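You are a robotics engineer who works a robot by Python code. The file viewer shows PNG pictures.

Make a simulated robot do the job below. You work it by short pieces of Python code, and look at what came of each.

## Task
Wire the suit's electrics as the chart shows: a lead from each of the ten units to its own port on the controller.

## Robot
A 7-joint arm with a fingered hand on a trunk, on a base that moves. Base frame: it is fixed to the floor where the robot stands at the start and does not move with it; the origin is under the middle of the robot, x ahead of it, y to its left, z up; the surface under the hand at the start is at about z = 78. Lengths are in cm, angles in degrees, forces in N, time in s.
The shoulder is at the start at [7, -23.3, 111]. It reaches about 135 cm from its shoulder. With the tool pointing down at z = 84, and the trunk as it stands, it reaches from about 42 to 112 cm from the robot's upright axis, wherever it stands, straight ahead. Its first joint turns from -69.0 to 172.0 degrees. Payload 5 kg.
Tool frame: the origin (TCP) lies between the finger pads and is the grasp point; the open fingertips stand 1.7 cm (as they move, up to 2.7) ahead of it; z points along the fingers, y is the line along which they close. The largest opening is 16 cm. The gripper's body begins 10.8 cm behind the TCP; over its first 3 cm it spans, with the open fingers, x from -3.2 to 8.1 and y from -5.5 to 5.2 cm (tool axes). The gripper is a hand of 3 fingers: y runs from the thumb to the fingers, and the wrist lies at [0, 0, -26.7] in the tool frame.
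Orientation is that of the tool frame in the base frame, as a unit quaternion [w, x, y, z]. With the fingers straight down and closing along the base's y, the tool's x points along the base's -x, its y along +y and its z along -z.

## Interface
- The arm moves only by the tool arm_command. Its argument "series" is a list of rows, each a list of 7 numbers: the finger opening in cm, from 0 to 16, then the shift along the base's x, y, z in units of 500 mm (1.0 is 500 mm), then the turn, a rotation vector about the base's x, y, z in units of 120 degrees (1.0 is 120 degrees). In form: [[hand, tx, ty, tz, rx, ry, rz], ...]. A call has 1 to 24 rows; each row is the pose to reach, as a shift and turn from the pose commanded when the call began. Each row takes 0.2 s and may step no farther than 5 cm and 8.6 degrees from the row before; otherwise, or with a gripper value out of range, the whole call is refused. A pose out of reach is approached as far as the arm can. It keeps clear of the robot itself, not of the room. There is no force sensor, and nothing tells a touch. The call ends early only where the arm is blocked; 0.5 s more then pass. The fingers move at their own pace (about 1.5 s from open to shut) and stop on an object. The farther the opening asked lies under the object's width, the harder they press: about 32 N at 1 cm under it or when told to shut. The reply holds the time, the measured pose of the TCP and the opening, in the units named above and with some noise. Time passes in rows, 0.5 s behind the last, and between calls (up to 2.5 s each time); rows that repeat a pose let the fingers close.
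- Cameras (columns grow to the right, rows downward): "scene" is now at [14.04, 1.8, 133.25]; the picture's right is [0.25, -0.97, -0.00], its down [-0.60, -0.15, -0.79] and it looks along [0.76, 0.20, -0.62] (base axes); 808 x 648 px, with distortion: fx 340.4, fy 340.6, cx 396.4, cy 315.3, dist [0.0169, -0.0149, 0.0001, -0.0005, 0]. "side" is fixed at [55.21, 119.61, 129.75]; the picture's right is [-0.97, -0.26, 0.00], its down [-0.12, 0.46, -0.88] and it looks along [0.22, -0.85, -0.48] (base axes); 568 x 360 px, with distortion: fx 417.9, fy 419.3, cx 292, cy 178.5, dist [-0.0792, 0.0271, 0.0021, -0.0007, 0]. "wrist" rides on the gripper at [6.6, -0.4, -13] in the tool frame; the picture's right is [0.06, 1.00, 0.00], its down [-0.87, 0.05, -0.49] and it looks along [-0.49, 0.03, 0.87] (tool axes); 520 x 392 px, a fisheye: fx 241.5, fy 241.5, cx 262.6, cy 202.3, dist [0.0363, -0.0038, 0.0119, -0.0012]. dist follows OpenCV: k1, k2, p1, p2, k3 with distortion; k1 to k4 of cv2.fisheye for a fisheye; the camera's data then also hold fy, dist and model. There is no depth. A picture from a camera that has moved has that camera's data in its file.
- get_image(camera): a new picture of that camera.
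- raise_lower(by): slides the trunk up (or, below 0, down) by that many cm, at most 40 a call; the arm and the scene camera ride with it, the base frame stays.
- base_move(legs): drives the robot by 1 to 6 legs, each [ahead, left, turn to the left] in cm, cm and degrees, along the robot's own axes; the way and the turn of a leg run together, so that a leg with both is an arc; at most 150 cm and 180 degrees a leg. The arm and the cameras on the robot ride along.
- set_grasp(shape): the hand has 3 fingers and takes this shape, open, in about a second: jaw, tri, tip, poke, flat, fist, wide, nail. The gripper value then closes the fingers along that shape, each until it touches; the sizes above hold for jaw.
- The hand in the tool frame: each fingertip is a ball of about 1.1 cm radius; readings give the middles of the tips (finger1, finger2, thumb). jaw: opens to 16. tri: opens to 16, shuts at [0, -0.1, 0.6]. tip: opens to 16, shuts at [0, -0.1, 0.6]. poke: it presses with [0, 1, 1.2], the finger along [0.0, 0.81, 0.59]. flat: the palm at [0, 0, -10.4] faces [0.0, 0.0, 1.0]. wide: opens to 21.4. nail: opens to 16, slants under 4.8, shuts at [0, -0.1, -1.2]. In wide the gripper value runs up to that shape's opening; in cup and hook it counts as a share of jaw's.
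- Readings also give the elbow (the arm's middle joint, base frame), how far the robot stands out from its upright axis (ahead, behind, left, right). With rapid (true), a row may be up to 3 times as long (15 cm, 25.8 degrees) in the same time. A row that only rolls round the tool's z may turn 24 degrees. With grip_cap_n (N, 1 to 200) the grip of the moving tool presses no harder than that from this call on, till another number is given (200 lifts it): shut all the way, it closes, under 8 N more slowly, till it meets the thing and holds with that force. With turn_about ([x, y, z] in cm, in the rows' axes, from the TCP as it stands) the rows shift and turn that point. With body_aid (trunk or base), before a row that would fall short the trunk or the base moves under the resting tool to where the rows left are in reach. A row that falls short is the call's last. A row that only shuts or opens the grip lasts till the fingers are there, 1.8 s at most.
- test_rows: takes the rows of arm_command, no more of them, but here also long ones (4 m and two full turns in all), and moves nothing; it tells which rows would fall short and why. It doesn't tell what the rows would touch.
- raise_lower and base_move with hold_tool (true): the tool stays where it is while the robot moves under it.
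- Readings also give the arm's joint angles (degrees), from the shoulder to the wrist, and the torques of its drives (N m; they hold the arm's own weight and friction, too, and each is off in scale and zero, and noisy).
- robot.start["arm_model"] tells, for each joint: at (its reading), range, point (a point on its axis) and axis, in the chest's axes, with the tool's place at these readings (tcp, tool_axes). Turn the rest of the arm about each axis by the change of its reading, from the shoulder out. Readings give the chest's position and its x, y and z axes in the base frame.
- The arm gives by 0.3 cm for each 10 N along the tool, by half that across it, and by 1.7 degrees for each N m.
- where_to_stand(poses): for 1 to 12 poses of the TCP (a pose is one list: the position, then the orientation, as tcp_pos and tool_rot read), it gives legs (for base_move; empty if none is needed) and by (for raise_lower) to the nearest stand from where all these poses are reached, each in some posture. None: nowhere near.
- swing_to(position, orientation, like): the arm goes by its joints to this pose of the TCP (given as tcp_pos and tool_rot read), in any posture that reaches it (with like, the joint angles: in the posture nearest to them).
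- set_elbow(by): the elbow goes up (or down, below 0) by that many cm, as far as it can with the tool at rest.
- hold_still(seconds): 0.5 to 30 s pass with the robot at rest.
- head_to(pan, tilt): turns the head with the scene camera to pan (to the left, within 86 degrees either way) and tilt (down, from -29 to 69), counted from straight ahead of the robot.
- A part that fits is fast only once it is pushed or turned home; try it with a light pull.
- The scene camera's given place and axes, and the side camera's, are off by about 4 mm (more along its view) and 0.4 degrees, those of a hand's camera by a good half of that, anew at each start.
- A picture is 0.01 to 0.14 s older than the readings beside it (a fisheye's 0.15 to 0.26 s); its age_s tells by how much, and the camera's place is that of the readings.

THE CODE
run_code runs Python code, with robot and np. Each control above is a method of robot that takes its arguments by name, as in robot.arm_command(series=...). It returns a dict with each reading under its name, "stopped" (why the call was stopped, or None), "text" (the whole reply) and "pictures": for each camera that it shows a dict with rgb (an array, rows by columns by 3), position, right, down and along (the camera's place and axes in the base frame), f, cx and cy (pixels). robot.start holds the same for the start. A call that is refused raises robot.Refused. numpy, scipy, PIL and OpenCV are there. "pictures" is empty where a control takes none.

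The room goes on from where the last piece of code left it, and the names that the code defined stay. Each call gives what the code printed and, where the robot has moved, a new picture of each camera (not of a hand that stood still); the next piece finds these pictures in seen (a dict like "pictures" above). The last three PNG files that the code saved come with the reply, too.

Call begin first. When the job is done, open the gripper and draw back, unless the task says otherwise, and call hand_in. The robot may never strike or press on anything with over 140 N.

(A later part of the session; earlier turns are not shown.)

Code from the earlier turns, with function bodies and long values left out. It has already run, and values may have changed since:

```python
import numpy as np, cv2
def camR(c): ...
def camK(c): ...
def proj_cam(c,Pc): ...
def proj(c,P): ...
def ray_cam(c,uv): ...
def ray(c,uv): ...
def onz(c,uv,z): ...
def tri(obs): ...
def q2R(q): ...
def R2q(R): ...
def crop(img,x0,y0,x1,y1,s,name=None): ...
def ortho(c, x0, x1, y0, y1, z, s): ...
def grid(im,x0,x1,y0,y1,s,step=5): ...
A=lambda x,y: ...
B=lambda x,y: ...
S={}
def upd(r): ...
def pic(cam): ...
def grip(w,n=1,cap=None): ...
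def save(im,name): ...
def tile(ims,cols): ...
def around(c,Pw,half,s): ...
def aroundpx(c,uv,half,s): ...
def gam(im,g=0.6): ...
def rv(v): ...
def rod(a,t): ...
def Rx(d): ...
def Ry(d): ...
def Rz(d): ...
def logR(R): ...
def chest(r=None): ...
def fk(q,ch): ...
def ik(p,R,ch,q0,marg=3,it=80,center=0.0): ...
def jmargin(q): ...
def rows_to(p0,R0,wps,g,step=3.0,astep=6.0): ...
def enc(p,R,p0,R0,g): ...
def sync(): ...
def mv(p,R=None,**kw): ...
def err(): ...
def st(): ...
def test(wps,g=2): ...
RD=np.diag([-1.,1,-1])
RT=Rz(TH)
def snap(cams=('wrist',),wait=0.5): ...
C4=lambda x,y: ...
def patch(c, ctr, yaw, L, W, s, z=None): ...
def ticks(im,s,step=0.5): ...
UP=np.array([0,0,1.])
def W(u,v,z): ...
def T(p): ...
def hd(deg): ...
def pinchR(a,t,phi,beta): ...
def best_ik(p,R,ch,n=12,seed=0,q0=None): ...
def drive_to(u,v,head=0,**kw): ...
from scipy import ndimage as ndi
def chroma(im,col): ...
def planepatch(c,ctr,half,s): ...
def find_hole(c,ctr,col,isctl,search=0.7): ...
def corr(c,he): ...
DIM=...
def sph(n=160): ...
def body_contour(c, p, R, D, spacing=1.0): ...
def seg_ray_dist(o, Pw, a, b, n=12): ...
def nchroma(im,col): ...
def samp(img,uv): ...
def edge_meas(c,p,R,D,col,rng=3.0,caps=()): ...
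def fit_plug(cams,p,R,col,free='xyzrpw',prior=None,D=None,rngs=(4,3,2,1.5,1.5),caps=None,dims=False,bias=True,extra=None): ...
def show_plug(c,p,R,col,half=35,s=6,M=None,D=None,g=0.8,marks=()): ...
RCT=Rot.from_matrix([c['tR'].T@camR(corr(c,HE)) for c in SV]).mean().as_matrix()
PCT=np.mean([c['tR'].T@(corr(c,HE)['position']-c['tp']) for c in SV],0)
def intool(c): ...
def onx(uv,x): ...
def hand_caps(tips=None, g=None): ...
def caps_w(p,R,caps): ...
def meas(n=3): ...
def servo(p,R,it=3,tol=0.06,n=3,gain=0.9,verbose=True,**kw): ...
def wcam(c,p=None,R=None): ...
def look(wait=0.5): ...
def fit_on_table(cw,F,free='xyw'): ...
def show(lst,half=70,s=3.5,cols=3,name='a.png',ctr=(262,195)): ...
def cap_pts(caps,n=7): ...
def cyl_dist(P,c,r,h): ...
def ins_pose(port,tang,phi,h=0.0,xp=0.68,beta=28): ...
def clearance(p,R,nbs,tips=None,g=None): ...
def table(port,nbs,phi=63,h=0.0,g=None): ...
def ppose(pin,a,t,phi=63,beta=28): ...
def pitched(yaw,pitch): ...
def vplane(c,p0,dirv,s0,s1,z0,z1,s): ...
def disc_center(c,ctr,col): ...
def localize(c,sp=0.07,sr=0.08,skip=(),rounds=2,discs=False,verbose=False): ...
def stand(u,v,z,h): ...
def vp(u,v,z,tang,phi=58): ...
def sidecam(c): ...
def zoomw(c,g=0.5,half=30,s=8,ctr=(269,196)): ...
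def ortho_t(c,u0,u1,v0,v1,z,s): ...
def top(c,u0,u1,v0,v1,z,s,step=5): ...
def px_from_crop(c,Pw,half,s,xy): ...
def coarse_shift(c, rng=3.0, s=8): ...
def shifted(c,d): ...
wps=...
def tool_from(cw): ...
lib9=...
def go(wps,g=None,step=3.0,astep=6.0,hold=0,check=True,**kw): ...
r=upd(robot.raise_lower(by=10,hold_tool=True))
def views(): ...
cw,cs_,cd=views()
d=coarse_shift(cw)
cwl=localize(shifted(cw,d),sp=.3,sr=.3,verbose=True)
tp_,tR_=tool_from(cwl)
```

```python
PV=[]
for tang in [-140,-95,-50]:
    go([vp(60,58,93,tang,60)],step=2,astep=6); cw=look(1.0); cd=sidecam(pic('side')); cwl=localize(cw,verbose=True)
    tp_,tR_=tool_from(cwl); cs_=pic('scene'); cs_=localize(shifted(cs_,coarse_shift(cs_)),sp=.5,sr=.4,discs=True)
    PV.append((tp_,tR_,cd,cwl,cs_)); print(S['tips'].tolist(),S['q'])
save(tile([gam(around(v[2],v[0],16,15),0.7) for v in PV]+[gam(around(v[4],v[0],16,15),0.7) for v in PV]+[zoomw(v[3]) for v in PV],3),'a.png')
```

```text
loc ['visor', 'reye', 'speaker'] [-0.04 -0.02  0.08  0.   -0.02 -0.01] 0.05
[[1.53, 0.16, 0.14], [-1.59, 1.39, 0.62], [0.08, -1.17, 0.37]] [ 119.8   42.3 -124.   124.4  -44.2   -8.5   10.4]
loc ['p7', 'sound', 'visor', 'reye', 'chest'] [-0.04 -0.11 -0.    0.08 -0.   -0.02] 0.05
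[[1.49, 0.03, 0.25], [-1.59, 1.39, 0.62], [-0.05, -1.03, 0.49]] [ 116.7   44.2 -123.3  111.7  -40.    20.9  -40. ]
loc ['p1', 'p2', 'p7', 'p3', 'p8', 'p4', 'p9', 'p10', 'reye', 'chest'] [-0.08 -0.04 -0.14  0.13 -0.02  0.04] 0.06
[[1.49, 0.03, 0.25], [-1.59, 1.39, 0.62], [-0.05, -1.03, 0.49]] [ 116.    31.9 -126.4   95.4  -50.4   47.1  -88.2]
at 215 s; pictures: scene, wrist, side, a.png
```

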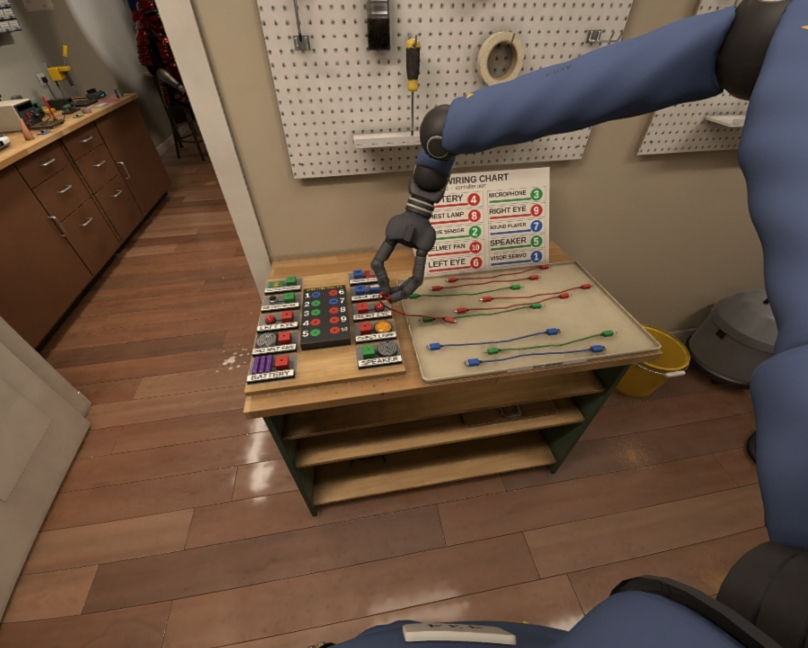

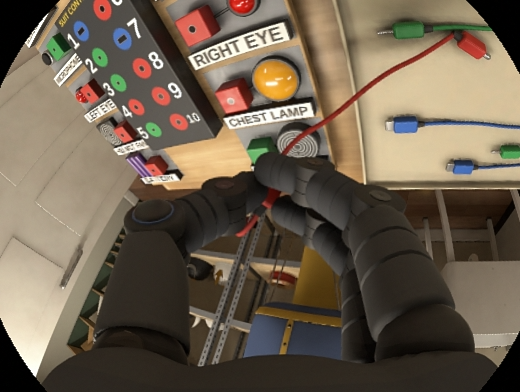

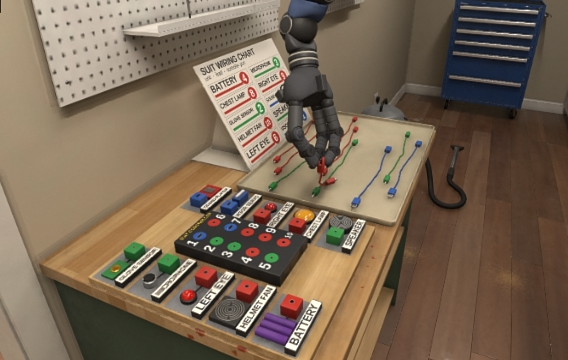

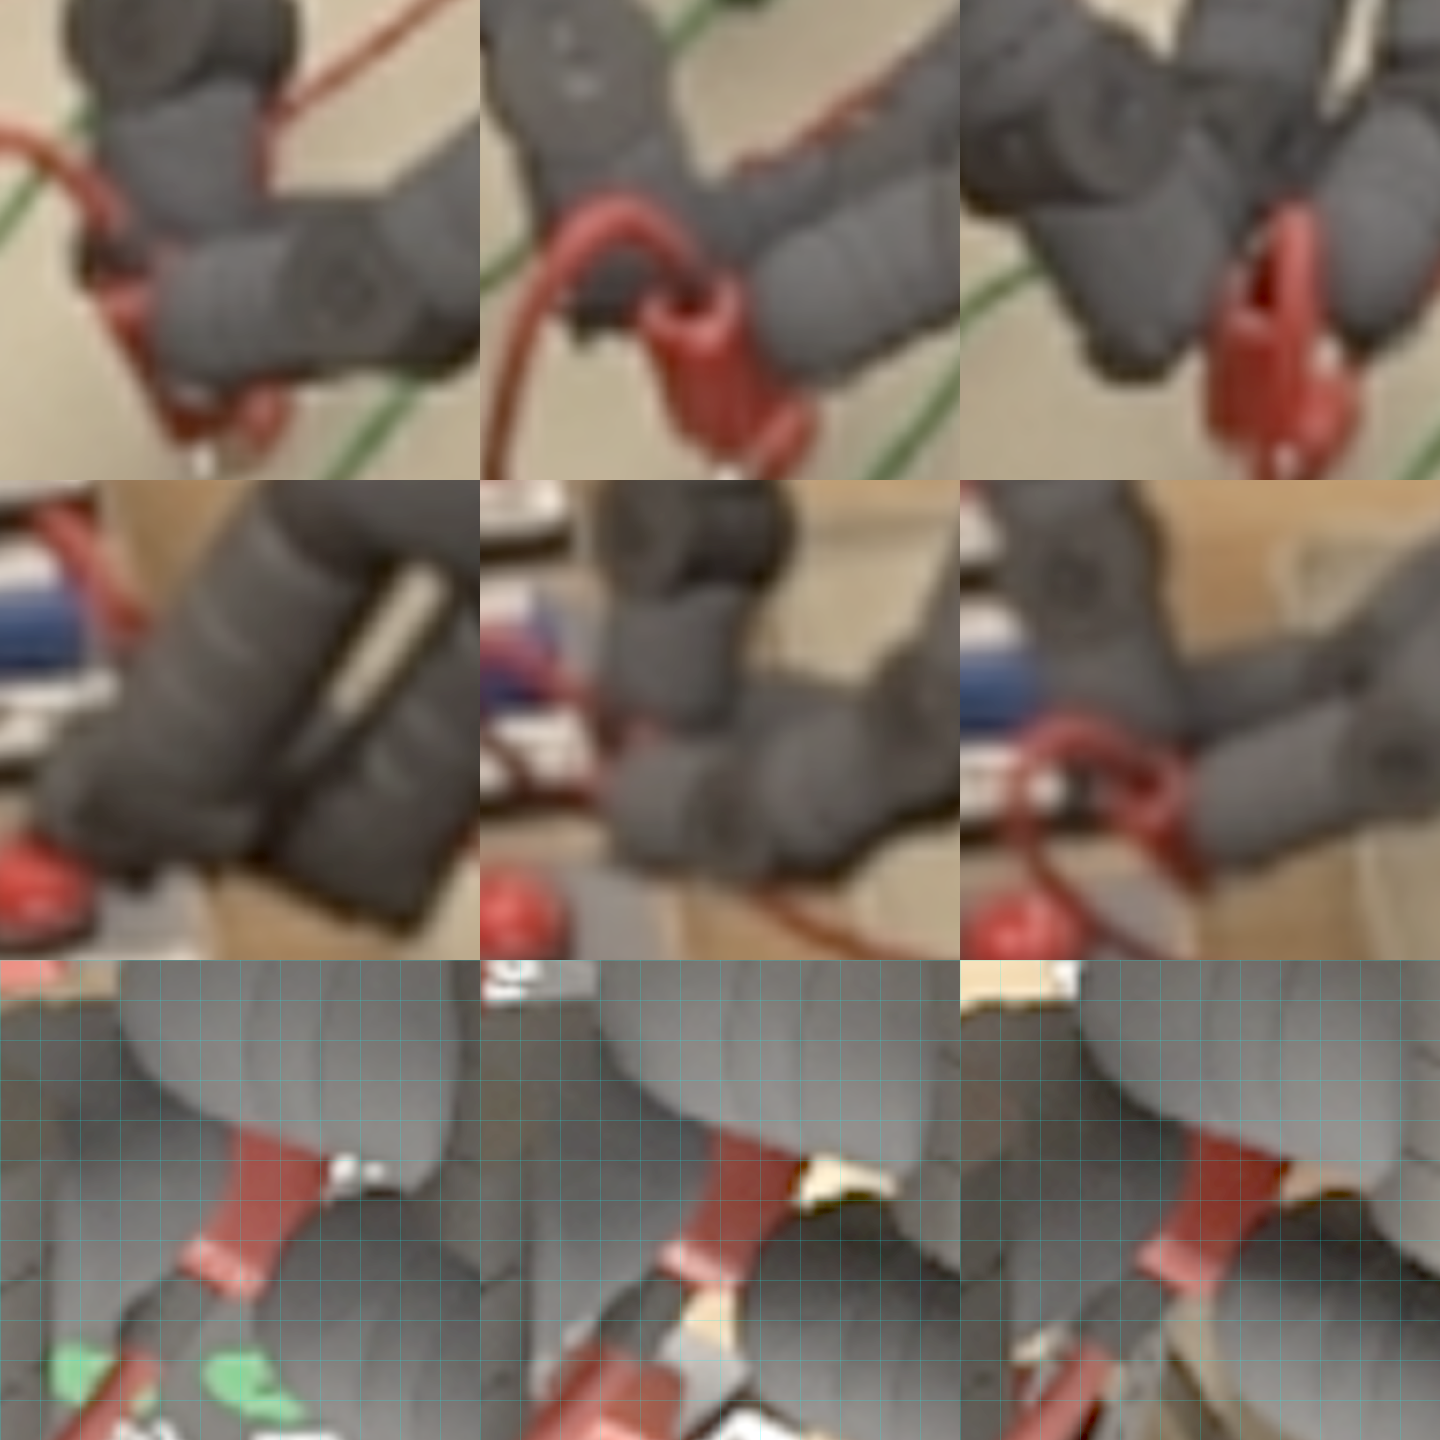

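```python
def cam_in_tool(c,tp_,tR_):
    c2=dict(c); c2['position']=tR_.T@(c['position']-tp_); c2['right'],c2['down'],c2['along']=(tR_.T@camR(c)).T; return c2
def nominal(tips,phi,xp=0.7,hp=0.45):
    n_=tips[1]-tips[2]; dist=np.linalg.norm(n_); n_=n_/dist; pc=tips[2]+n_*(dist/2+0.07)
    m_=np.cross(n_,[0,0,1.]); m_/=np.linalg.norm(m_); z_=np.cross(m_,n_); ph=np.radians(phi)
    a=m_*np.cos(ph)+z_*np.sin(ph); t=m_*np.sin(ph)-z_*np.cos(ph); Rn=np.stack([a,-n_,t],1)
    return pc+Rn@[xp,0,-hp],Rn,pc
def describe(F,tips):
    p0,R0,pc=nominal(tips,0); a=R0.T@F['R'][:,0]; l=F['R'][:,1]
    return dict(phi=np.degrees(np.arctan2(-a[2],a[0])).round(1),yaw=np.degrees(np.arcsin(a[1])).round(1),roll=np.degrees(np.arcsin(F['R'][:,2]@R0[:,1])).round(1),pinch=(F['R'].T@(pc-F['p'])).round(2))
tips=S['tips']; cams=[cam_in_tool(v[2],v[0],v[1]) for v in PV]+[intool(PV[2][3])]
hc=hand_caps(tips)
pn,Rn,pc=nominal(tips,38)
FH=fit_plug(cams,pn,Rn,'r',prior=[.3,.3,.3,15,15,15],caps=[[(a,b,r-0.25) for a,b,r in hc]]*3+[hc],rngs=(2,2,1.5,1.5,1))
print(describe(FH,tips),FH['n'],FH['rms'],FH['sd'])
save(tile([show_plug(c,FH['p'],FH['R'],'r',M=m,half=(18 if i<3 else 36),s=(18 if i<3 else 9),g=0.65) for i,(c,m) in enumerate(zip(cams,FH['M']))],2),'a.png')
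```

```text
{'phi': np.float64(35.4), 'yaw': np.float64(-4.9), 'roll': np.float64(-1.5), 'pinch': array([-0.77, -0.17,  0.65])} [14, 15, 13, 7] 0.27735449101711057 [0.03 0.03 0.05 5.4  2.43 2.78]
at 215 s; pictures: a.png
```

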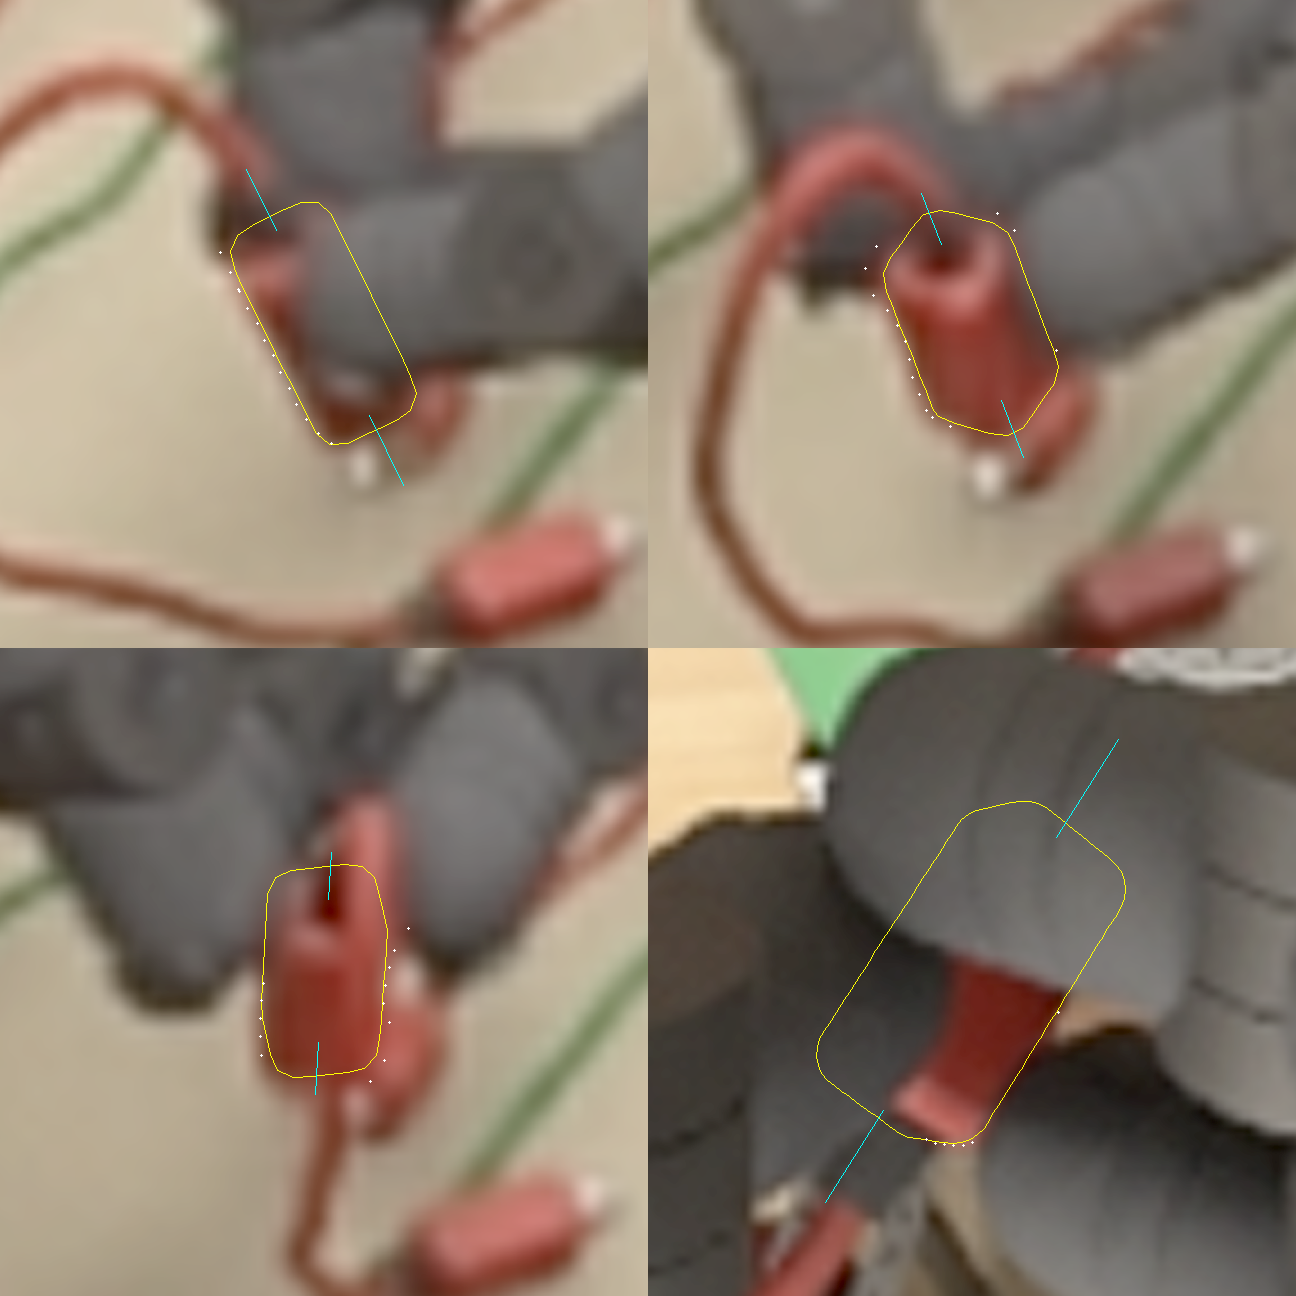

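```python
def hand_for(Rh,ph_,pw,a,t):
    # tool pose that gives the frame Rh (tool axes) the world axes a,t and puts tool point ph_ at pw
    Rw=np.stack([a,np.cross(t,a),t],1); R=Rw@Rh.T; return np.array(pw)-R@ph_,R
pn,Rh,pc=nominal(S['tips'],78)
def pv(u,v,z): return hand_for(Rh,pc,W(u,v,z),-UP,hd(180))
go([vp(62,60,93,-140,65),pv(65.7,64.16,89)],step=2,astep=6)
S['off']=np.zeros(3)
def vlook(**kw):
    cw=localize(look(),**kw); S['vp'],S['vR']=tool_from(cw); return cw
def vservo(p,R,it=2,tol=0.04,step=1.0,verbose=True):
    mv(np.array(p)+S['off'],R,step=step)
    for k in range(it+1):
        cw=vlook(); e=p-S['vp']; er=np.degrees(logR(R@S['vR'].T))
        if verbose: print('  vservo',T(e),er,cw['nl'])
        if np.abs(e).max()<tol or k==it: break
        mv(S['cp']+0.9*e)
    S['off']=S['cp']-S['vp']; return cw
vservo(*pv(65.7,64.16,85.5))
LOG=[vservo(*pv(65.7,64.16,84.3),it=1)]
for u in [64.8,64.2,63.6,63.05]:
    LOG.append(vservo(*pv(u,64.16,84.3),it=0,step=0.3)); print(S['tips'].tolist())
LOG.append(vservo(*pv(63.6,64.16,84.3),it=0,step=0.3))
save(tile([zoomw(c) for c in LOG],3),'a.png')
```

```text
vservo [0.15 0.08 0.02] [0.19 0.2  0.22] 6
  vservo [ 0.   -0.02 -0.02] [0.13 0.22 0.22] 6
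  vservo [-0.07  0.   -0.06] [0.14 0.25 0.22] 4
  vservo [ 0.   -0.04  0.09] [0.13 0.21 0.21] 3
  vservo [-0.02 -0.02  0.04] [0.18 0.2  0.21] 3
[[1.5, 0.61, 0.46], [-1.48, 0.84, 0.36], [0.01, -0.86, 0.27]]
  vservo [ 0.01  0.04 -0.04] [0.14 0.14 0.22] 2
[[1.51, 0.38, 0.39], [-1.47, 0.35, 0.49], [-0.06, -0.45, 0.24]]
  vservo [0.08 0.05 0.05] [0.17 0.18 0.22] 3
[[1.51, 0.38, 0.39], [-1.47, 0.35, 0.49], [-0.06, -0.45, 0.24]]
  vservo [-0.07  0.03 -0.01] [0.19 0.11 0.19] 3
[[1.51, 0.38, 0.39], [-1.47, 0.35, 0.49], [-0.06, -0.45, 0.24]]
  vservo [ 0.05 -0.06 -0.03] [0.15 0.16 0.19] 3
at 232 s; pictures: scene, wrist, side, a.png
```

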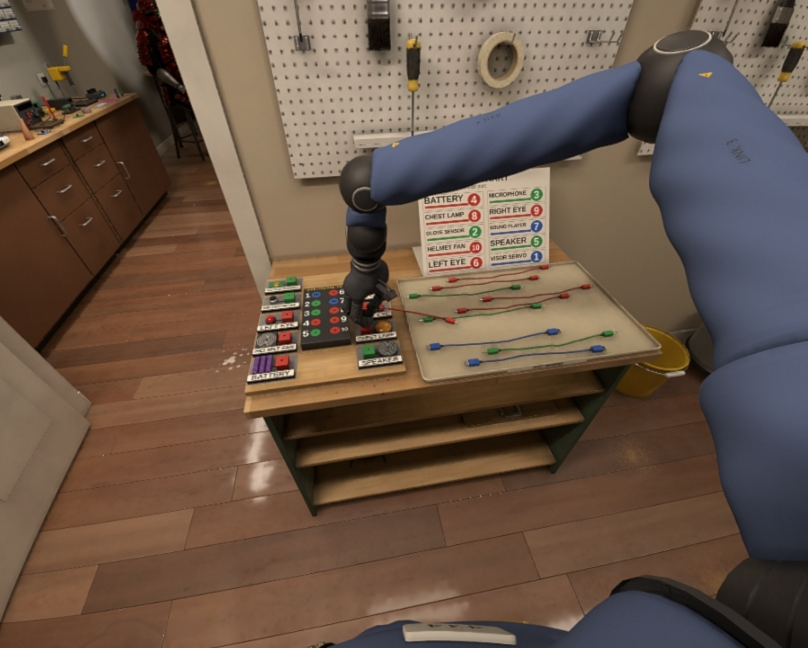

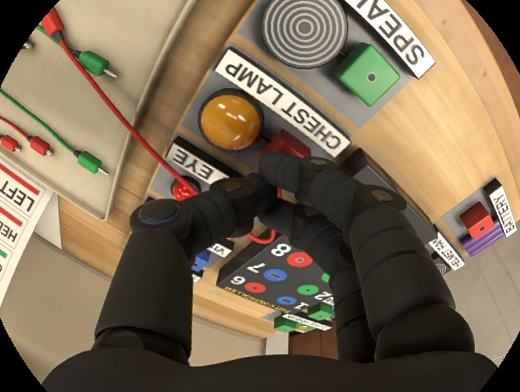

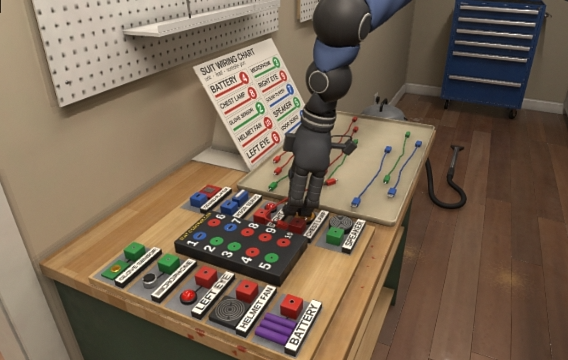

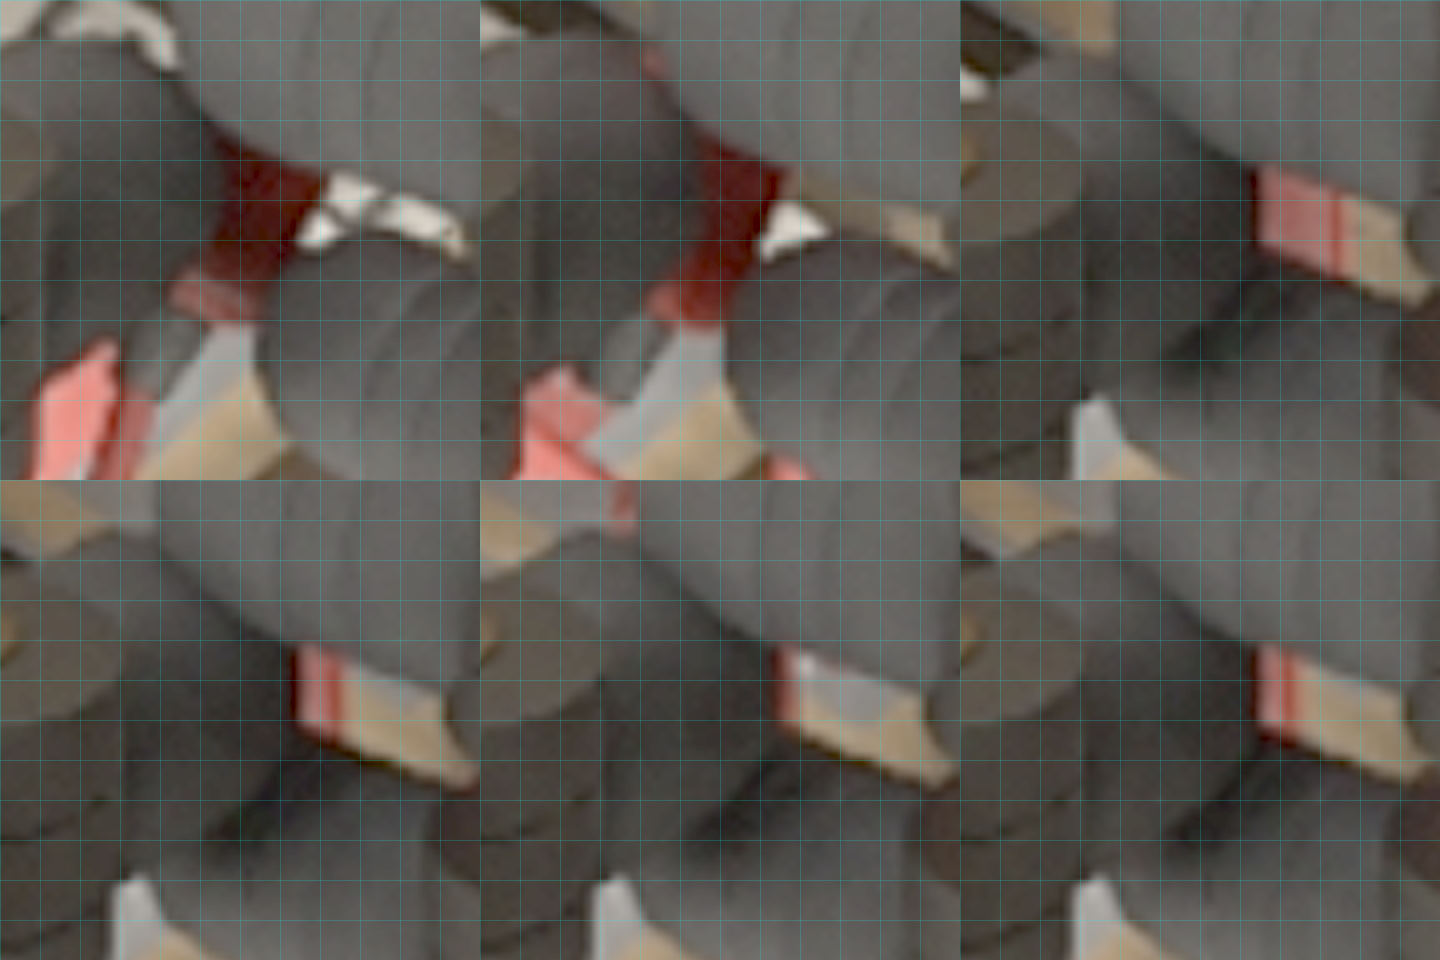

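```python
mv(S['cp']+[0,0,7],step=1.5); mv(W(67,64,92),RT@RD,g=10); cw=vlook(verbose=True)
save(top(cw,56,76,40,76,81,36,1),'a.png')
```

```text
loc ['p6', 'p7', 'p8', 'p4', 'p9', 'p5', 'p10', 'sound', 'visor', 'reye', 'fan', 'chest', 'batt'] [ 0.06 -0.03 -0.03  0.01  0.02 -0.02] 0.07
at 236 s; pictures: scene, wrist, side, a.png
```

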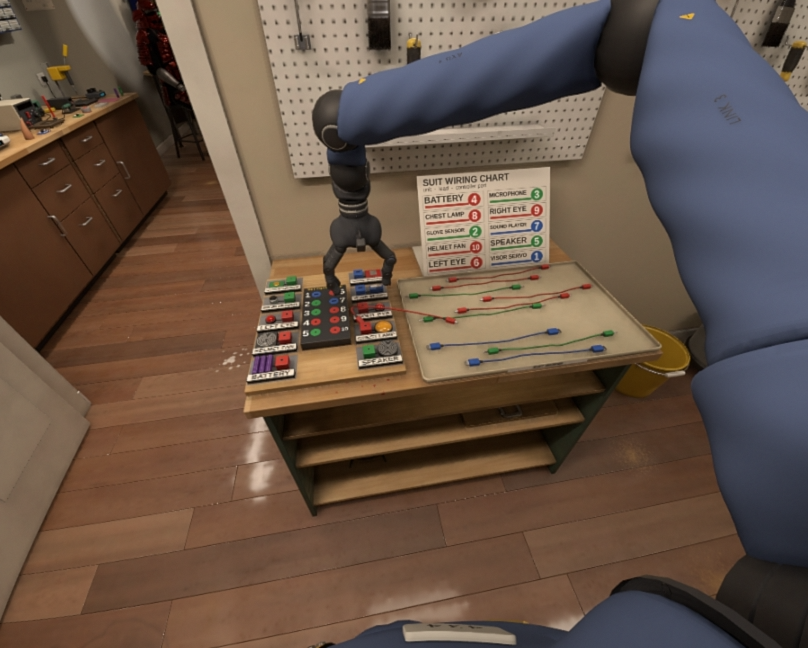

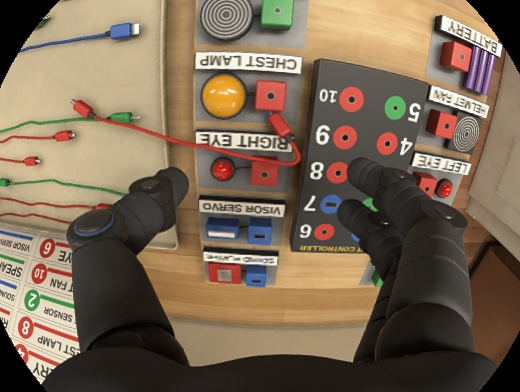

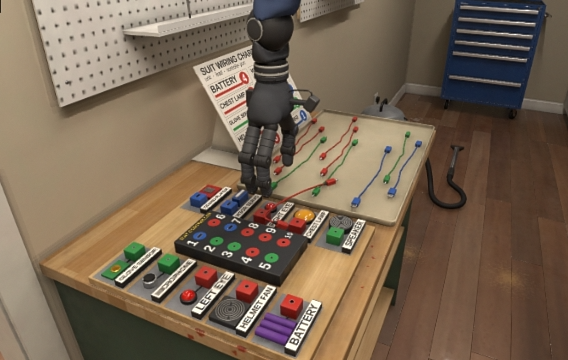

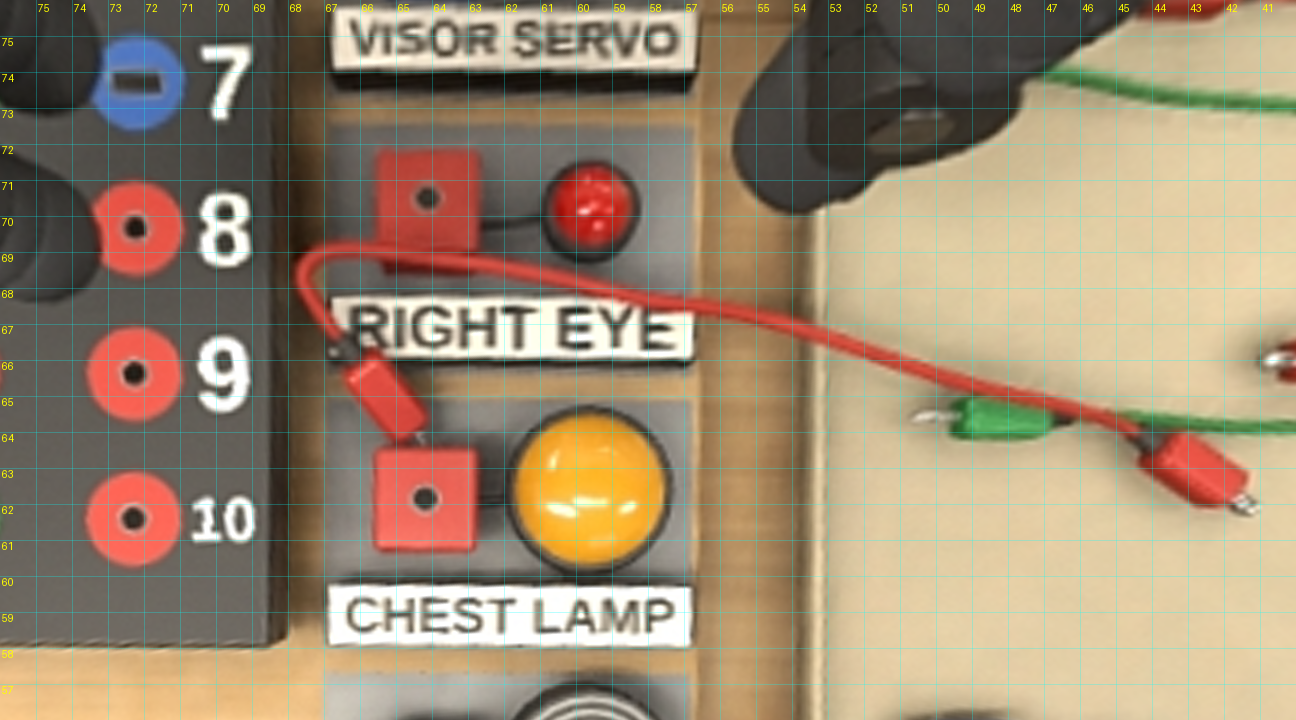

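```python
ZT=78.55
def find_plug(cw,uv_or_p,yaw,col,z=None,free='xyw',flat=True):
    z=z if z is not None else ZT+DIM[col]['h']/2
    p=onz(cw,uv_or_p,z)[0] if len(uv_or_p)==2 else np.array(uv_or_p,float)
    cp_=caps_w(cw['tp'],cw['tR'],hand_caps(cw['tips']))
    F=fit_plug([cw],p,RT@Rz(yaw),col,free=free,caps=[cp_],rngs=(5,4,3,2,1.5))
    F['yaw']=float(np.degrees(np.arctan2(*T(F['R'][:,0])[1::-1]))); return F
mv(W(66,44,86),RT@RD,g=8); cw=look()
F=find_plug(cw,W(62.7,42,79.15),-120,'r'); print(T(F['p']),F['yaw'],F['n'],F['rms'])
save(tile([top(cw,54,72,32,52,79.15,30,1),show_plug(cw,F['p'],F['R'],'r',M=F['M'][0],half=45)],2),'a.png')
```

```text
[62.33 41.81 79.15] -124.9148355050702 [12] 0.552013191421552
at 238 s; pictures: scene, wrist, side, a.png
```

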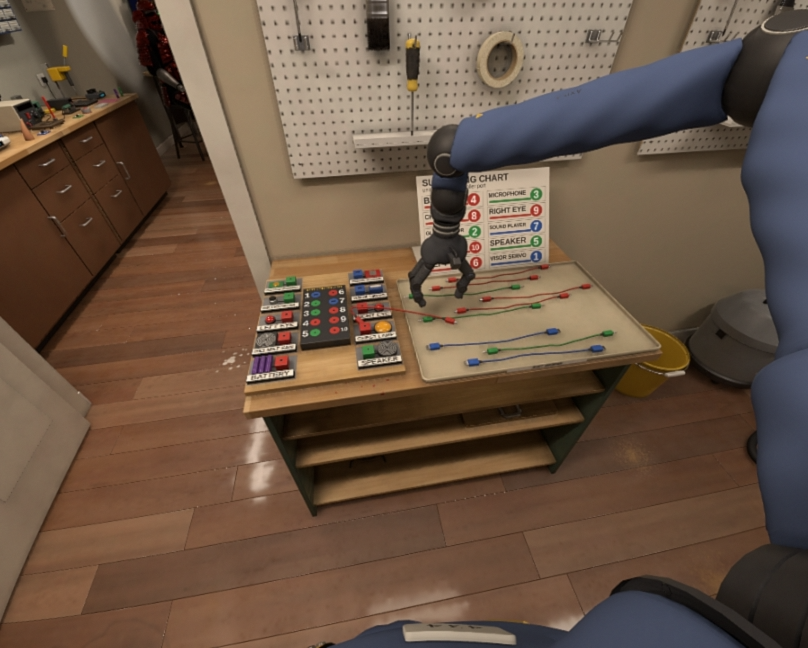

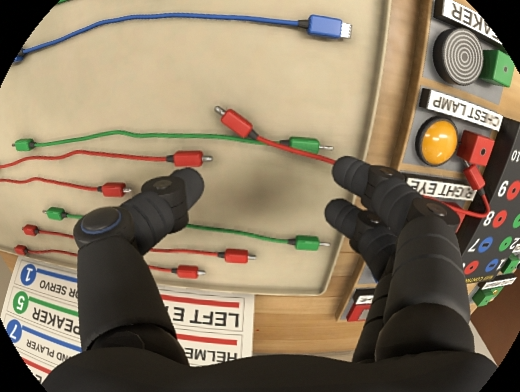

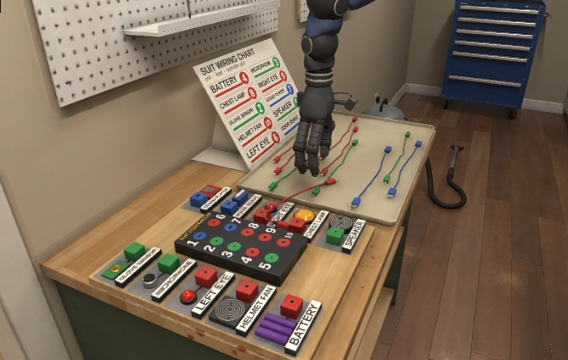

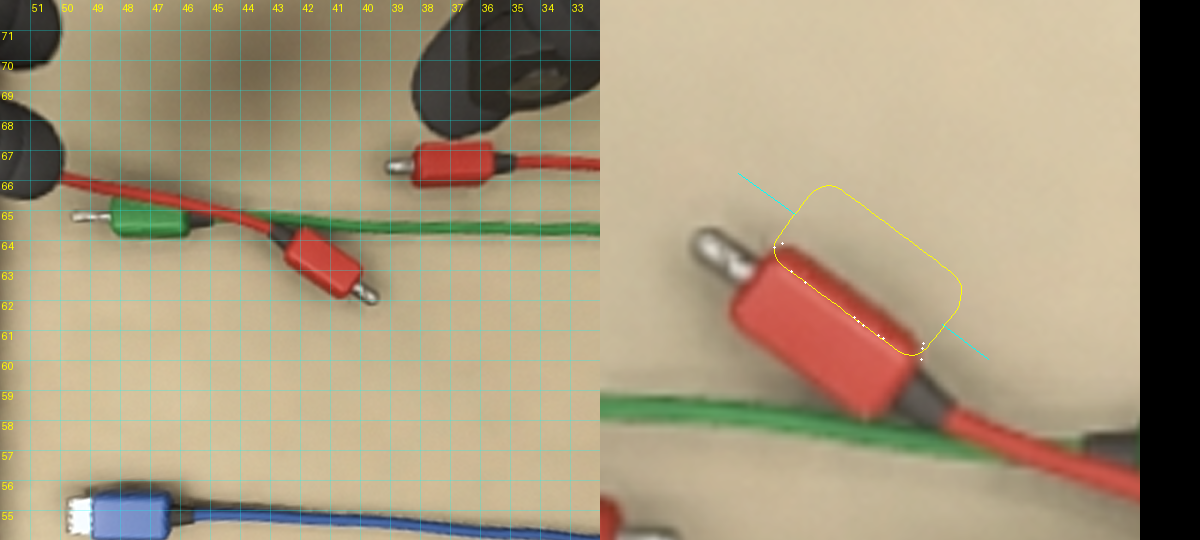

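```python
def blob_init(cw,p,col,z,half=3.5,s=20):
    u,v=T(p)[:2]; im=ortho_t(cw,u-half,u+half,v-half,v+half,z,s); ch=nchroma(im,col)/np.sqrt(im.max(2)+20.)*12
    m=ch>{'r':25,'g':15,'b':22}[col]; m=cv2.morphologyEx(m.astype(np.uint8),cv2.MORPH_OPEN,cv2.getStructuringElement(cv2.MORPH_ELLIPSE,(15,15)))
    lab,n=ndi.label(m); best=None
    for k in range(1,n+1):
        yy,xx=np.nonzero(lab==k); U=u+half-(yy+.5)/s; Vv=v+half-(xx+.5)/s; d=np.hypot(U.mean()-u,Vv.mean()-v)
        if len(U)>1.2*s*s and (best is None or d<best[0]):
            w_,e_=np.linalg.eigh(np.cov(U,Vv)); best=(d,U.mean(),Vv.mean(),np.degrees(np.arctan2(e_[1,1],e_[0,1])))
    return best
def find_plug(cw,p,yaw,col,z=None,free='xyw',init=True):
    z=z if z is not None else ZT+DIM[col]['h']/2
    if len(p)==2: p=W(p[0],p[1],z)
    if init:
        b=blob_init(cw,p,col,z); p=W(b[1],b[2],z); dy=(b[3]-yaw+90)%180-90; yaw=yaw+dy*0.8
    cp_=caps_w(cw['tp'],cw['tR'],hand_caps(cw['tips']))
    F=fit_plug([cw],p,RT@Rz(yaw),col,free=free,caps=[cp_],rngs=(4,3,2,1.5,1.5))
    F['yaw']=float(np.degrees(np.arctan2(*T(F['R'][:,0])[1::-1]))); F['cam']=cw
    print(' plug',T(F['p']),'yaw %.1f'%F['yaw'],F['n'],'rms %.2f bias %.2f'%(F['rms'],F['bias']))
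    return F
def showF(F,**kw): return show_plug(F['cam'],F['p'],F['R'],F['col'],M=F['M'][0],**kw)
Rv=RT@Rz(-90)@RD
mv(W(66,42.3,84),Rv,g=0.6,grip_cap_n=10); mv(W(66,42.3,80.95),step=1); st(); mv(W(61.7,42.3,80.95),step=0.7); st(); mv(W(62.5,42.3,85),step=1.5)
mv(W(61,40,85),g=6); cw=look()
F=find_plug(cw,(59.8,41),-110,'r')
save(tile([top(cw,52,70,32,52,79.15,30,1),showF(F,half=45)],2),'a.png')
```

```text
t 242.7 p [71.89 30.89 81.41] err [-0.19  0.06  0.46] [0.2  0.47 0.26] q [ 105.8   37.3 -118.9   96.9  -69.7   10.2  148. ] g 0.64
t 244.8 p [67.64 31.52 81.01] err [-0.2  -0.02  0.06] [ 0.25  0.06 -0.16] q [ 106.7   40.1 -119.   103.9  -69.5    8.   152.3] g 0.73
 plug [61.34 40.78 79.15] yaw -111.2 [71] rms 0.09 bias 0.25
at 247 s; pictures: scene, wrist, side, a.png
```

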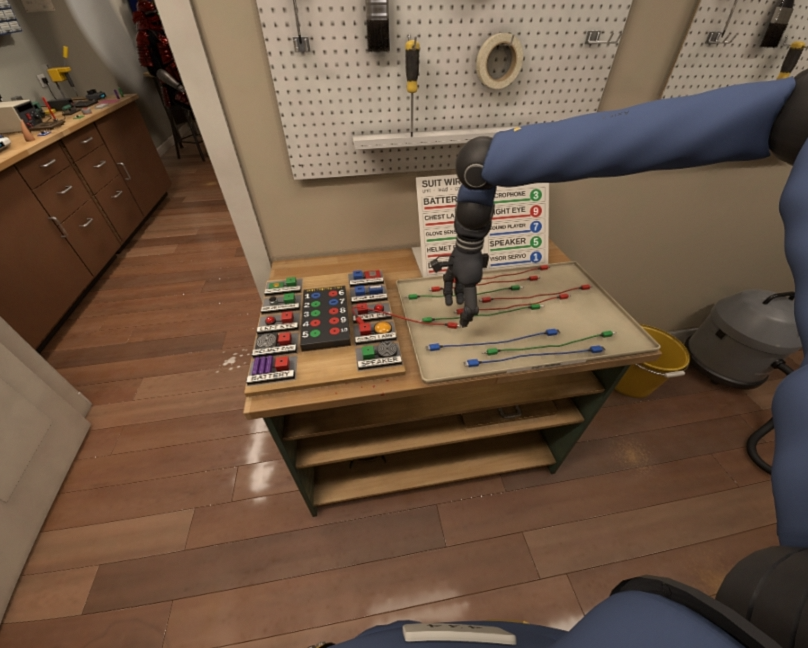

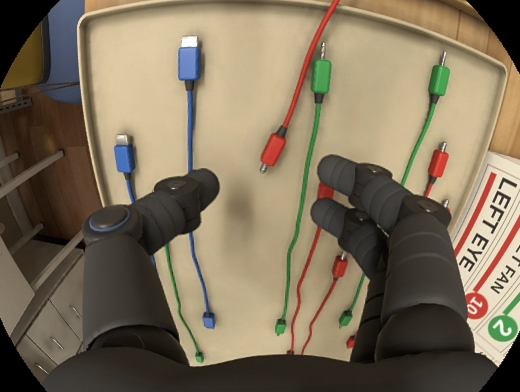

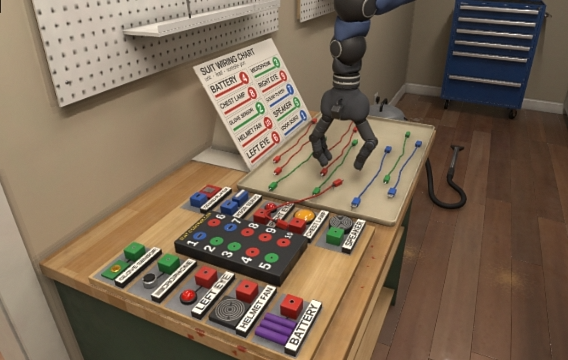

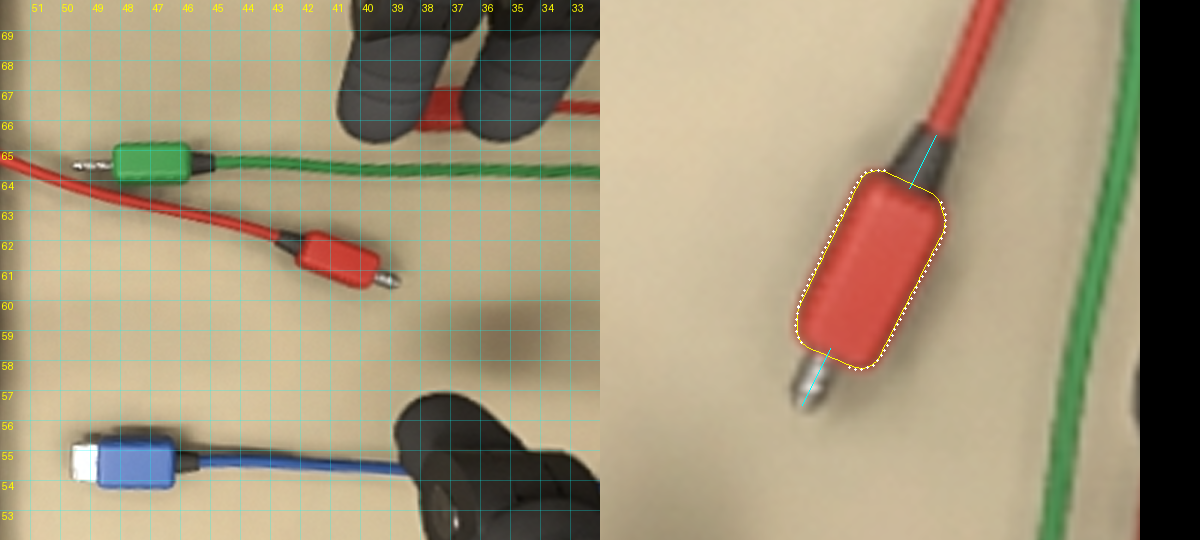

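```python
def descend(dz_total,step=0.15,thr=0.07,d=-UP,verbose=False):
    # creep along d until the fingers' readings change or the hand lags
    cw=look(); e0=(S['cp']-S['mp'])@d; t0=S['tips'].copy(); moved=0; out=[]
    while moved<dz_total-1e-6:
        mv(S['cp']+d*step); moved+=step; cw=look(); lag=(S['cp']-S['mp'])@d-e0; ch=np.abs(S['tips']-t0).max(1)>1e-6
        if verbose: print('   %.2f lag %.2f'%(moved,lag),ch,np.round(S['r']['joint torques'][:4],1),'z %.2f'%S['mp'][2])
        if ch.any() or lag>0.2: return True
    return False
Rg=RT@Rz(69)@RD
go([(W(61,41,87),RT@Rz(-10)@RD),(F['p']+[0,0,4.2],Rg)],g=2.6); cw=look(); st()
F=find_plug(cw,F['p'],F['yaw'],'r',init=False)
S['off']=S['cp']-S['mp']
mv(np.r_[F['p'][:2],ZT+2.4]+S['off'],step=1)
print(descend(0.9,verbose=True)); st()
cw=look(); save(zoomw(cw,half=60,s=5),'a.png')
```

```text
t 254.2 p [67.   30.2  83.36] err [-0.23  0.11  0.01] [ 0.16 -0.04 -0.17] q [ 112.8   39.8 -125.7  105.5  -65.7   11.1   -6.1] g 2.68
 plug [61.35 41.11 79.15] yaw -111.1 [74] rms 0.12 bias 0.25
   0.15 lag -0.07 [False False False] [45.2 -9.4 20.1 -3.6] z 80.84
   0.30 lag -0.17 [False False False] [44.7 -8.5 20.6 -3.8] z 80.59
   0.45 lag -0.06 [False False False] [45.5 -8.6 20.  -2.9] z 80.55
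   0.60 lag -0.04 [False False False] [45.2 -8.4 20.3 -3.6] z 80.42
   0.75 lag -0.01 [False False  True] [44.4 -8.4 18.7 -3.4] z 80.30
True
t 261.0 p [67.5  30.35 80.36] err [-0.05  0.    0.12] [ 0.1   0.06 -0.17] q [ 110.2   39.3 -125.8  104.4  -64.3    9.2   -6.3] g 2.56
at 261 s; pictures: scene, wrist, side, a.png
```

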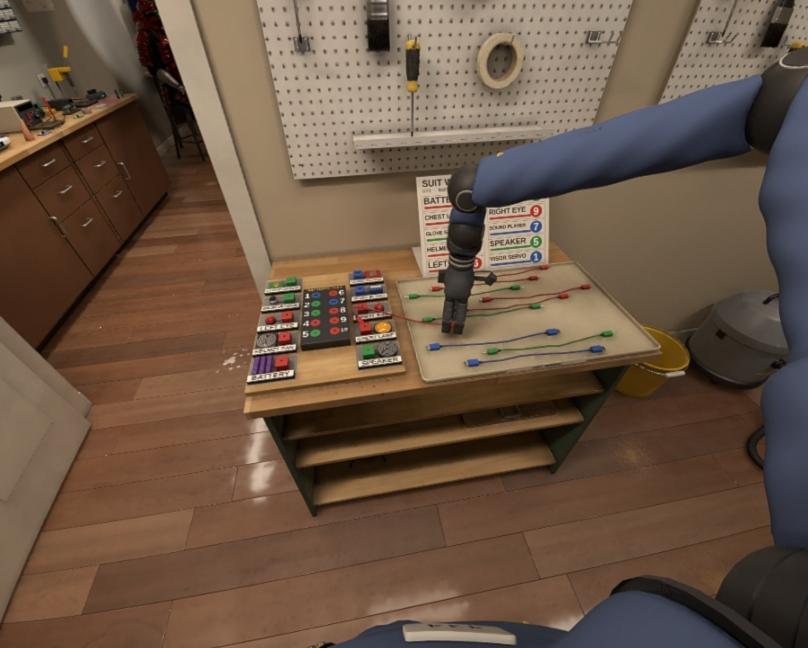

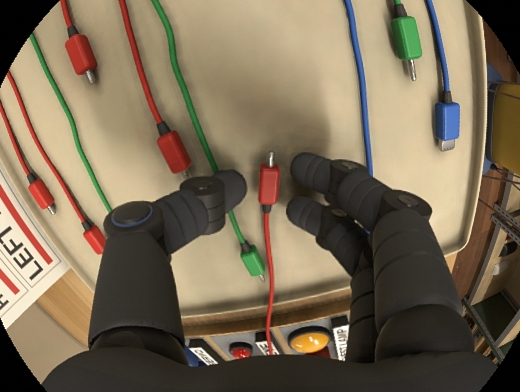

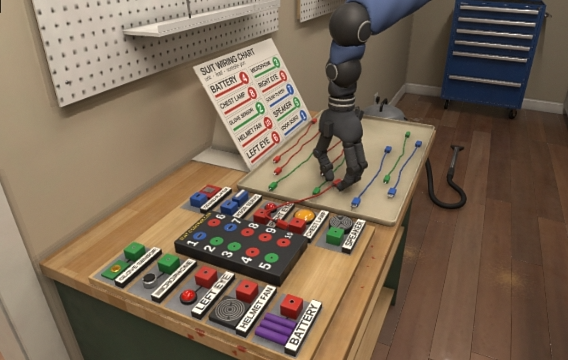

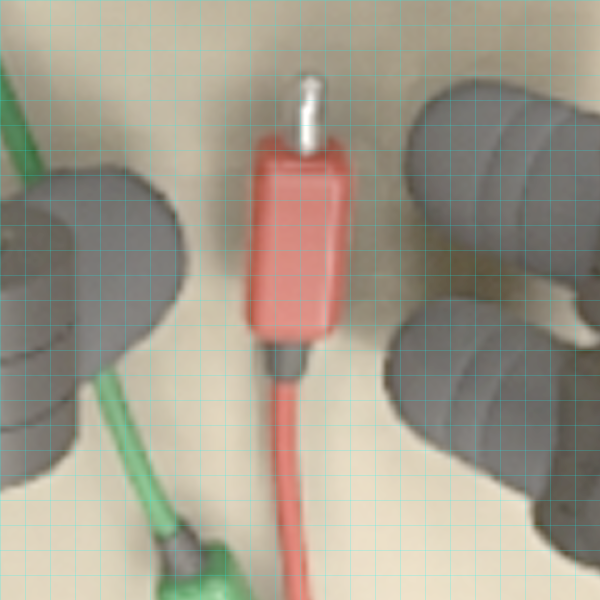

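```python
LOG=[]
grip(1.5,2,cap=6); LOG.append(look()); grip(0.3,3,cap=8); LOG.append(look()); print(S['tips'].tolist())
mv(S['cp']+[0,0,3],step=0.7); LOG.append(look()); print(S['tips'].tolist())
save(tile([zoomw(c,half=45,s=5) for c in LOG],3),'a.png')
```

```text
[[1.48, 1.56, 0.6], [-1.51, 1.51, 0.62], [0.03, -1.59, 0.53]]
[[1.48, 1.56, 0.6], [-1.51, 1.51, 0.62], [0.03, -1.59, 0.53]]
at 268 s; pictures: scene, wrist, side, a.png
```

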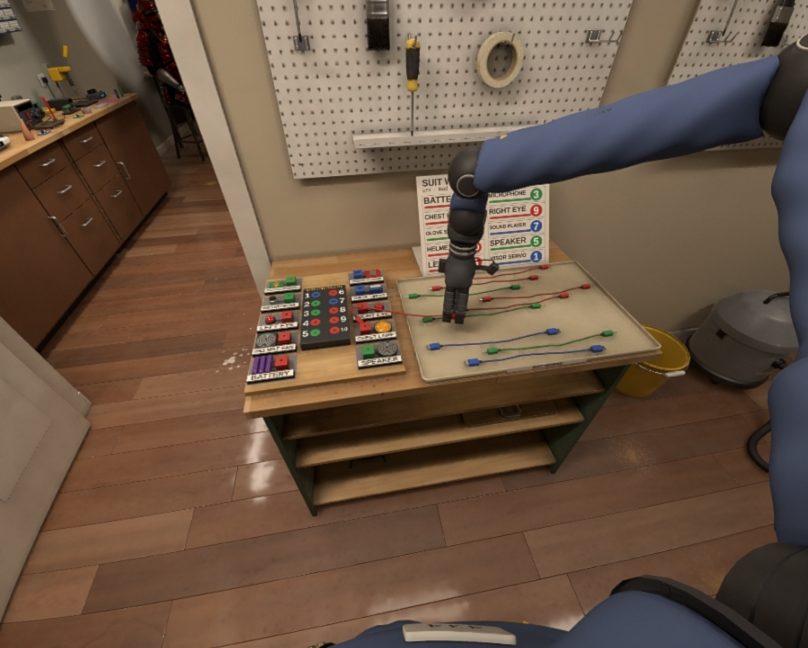

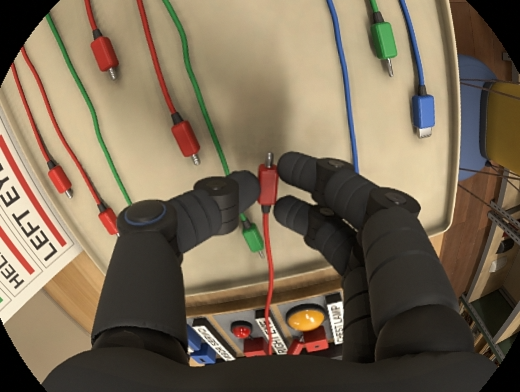

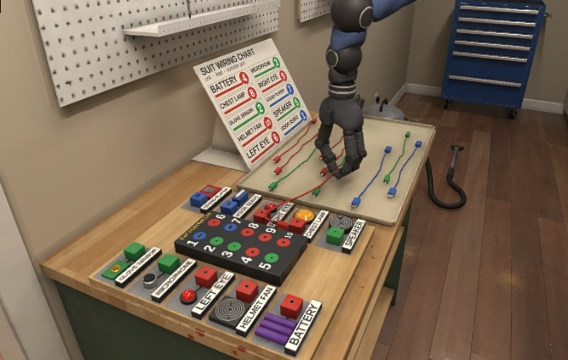

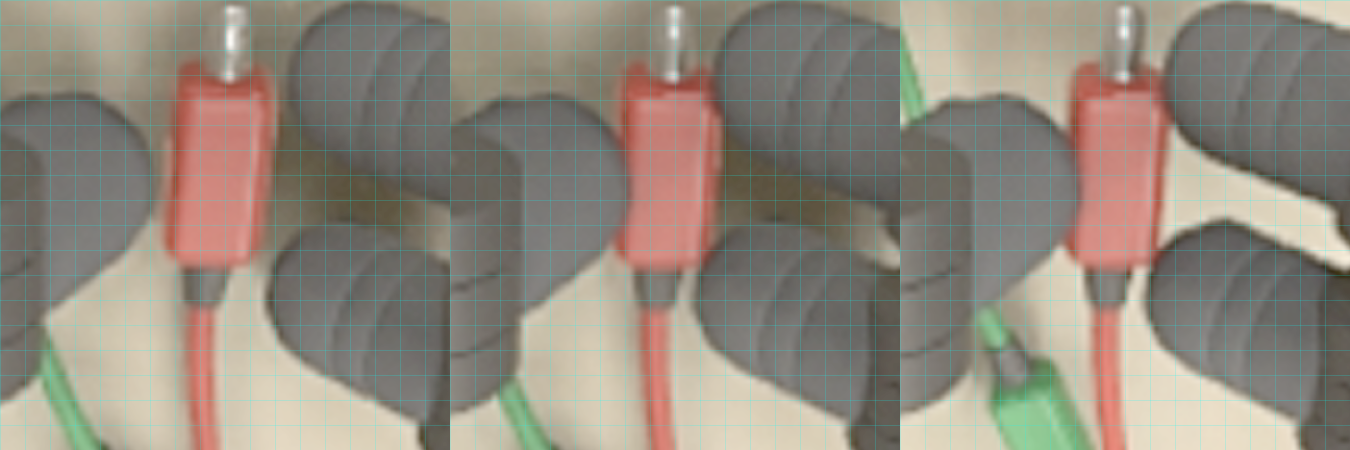

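```python
def topR(xang): return RT@Rz(xang+180)@RD   # tool down, its x along the table direction xang
go([(W(61,46,92),topR(-111)),(W(61,54,103),topR(-100)),(W(60,58,113),topR(-70))],step=2.0); st()
go([(W(50,55,113),topR(-30)),(W(43,55,113),topR(0))],step=2.0); upd(robot.hold_still(seconds=3)); st()
cw,cs_,cd=views()
save(top(cs_,35,60,35,95,78,20),'a.png')
```

```text
t 271.8 p [ 68.75  47.32 113.  ] err [0.   0.02 0.  ] [ 0.34 -0.13 -0.2 ] q [ 134.5   23.8 -121.2  101.7  -71.1   36.8  -36.7] g 0.97
t 278.8 p [ 51.26  47.12 113.1 ] err [-0.23 -0.03  0.1 ] [ 0.22 -0.13 -0.02] q [ 144.7   32.5 -120.5  126.2  -64.8   37.   -90.1] g 0.97
at 280 s; pictures: scene, wrist, side, a.png
```

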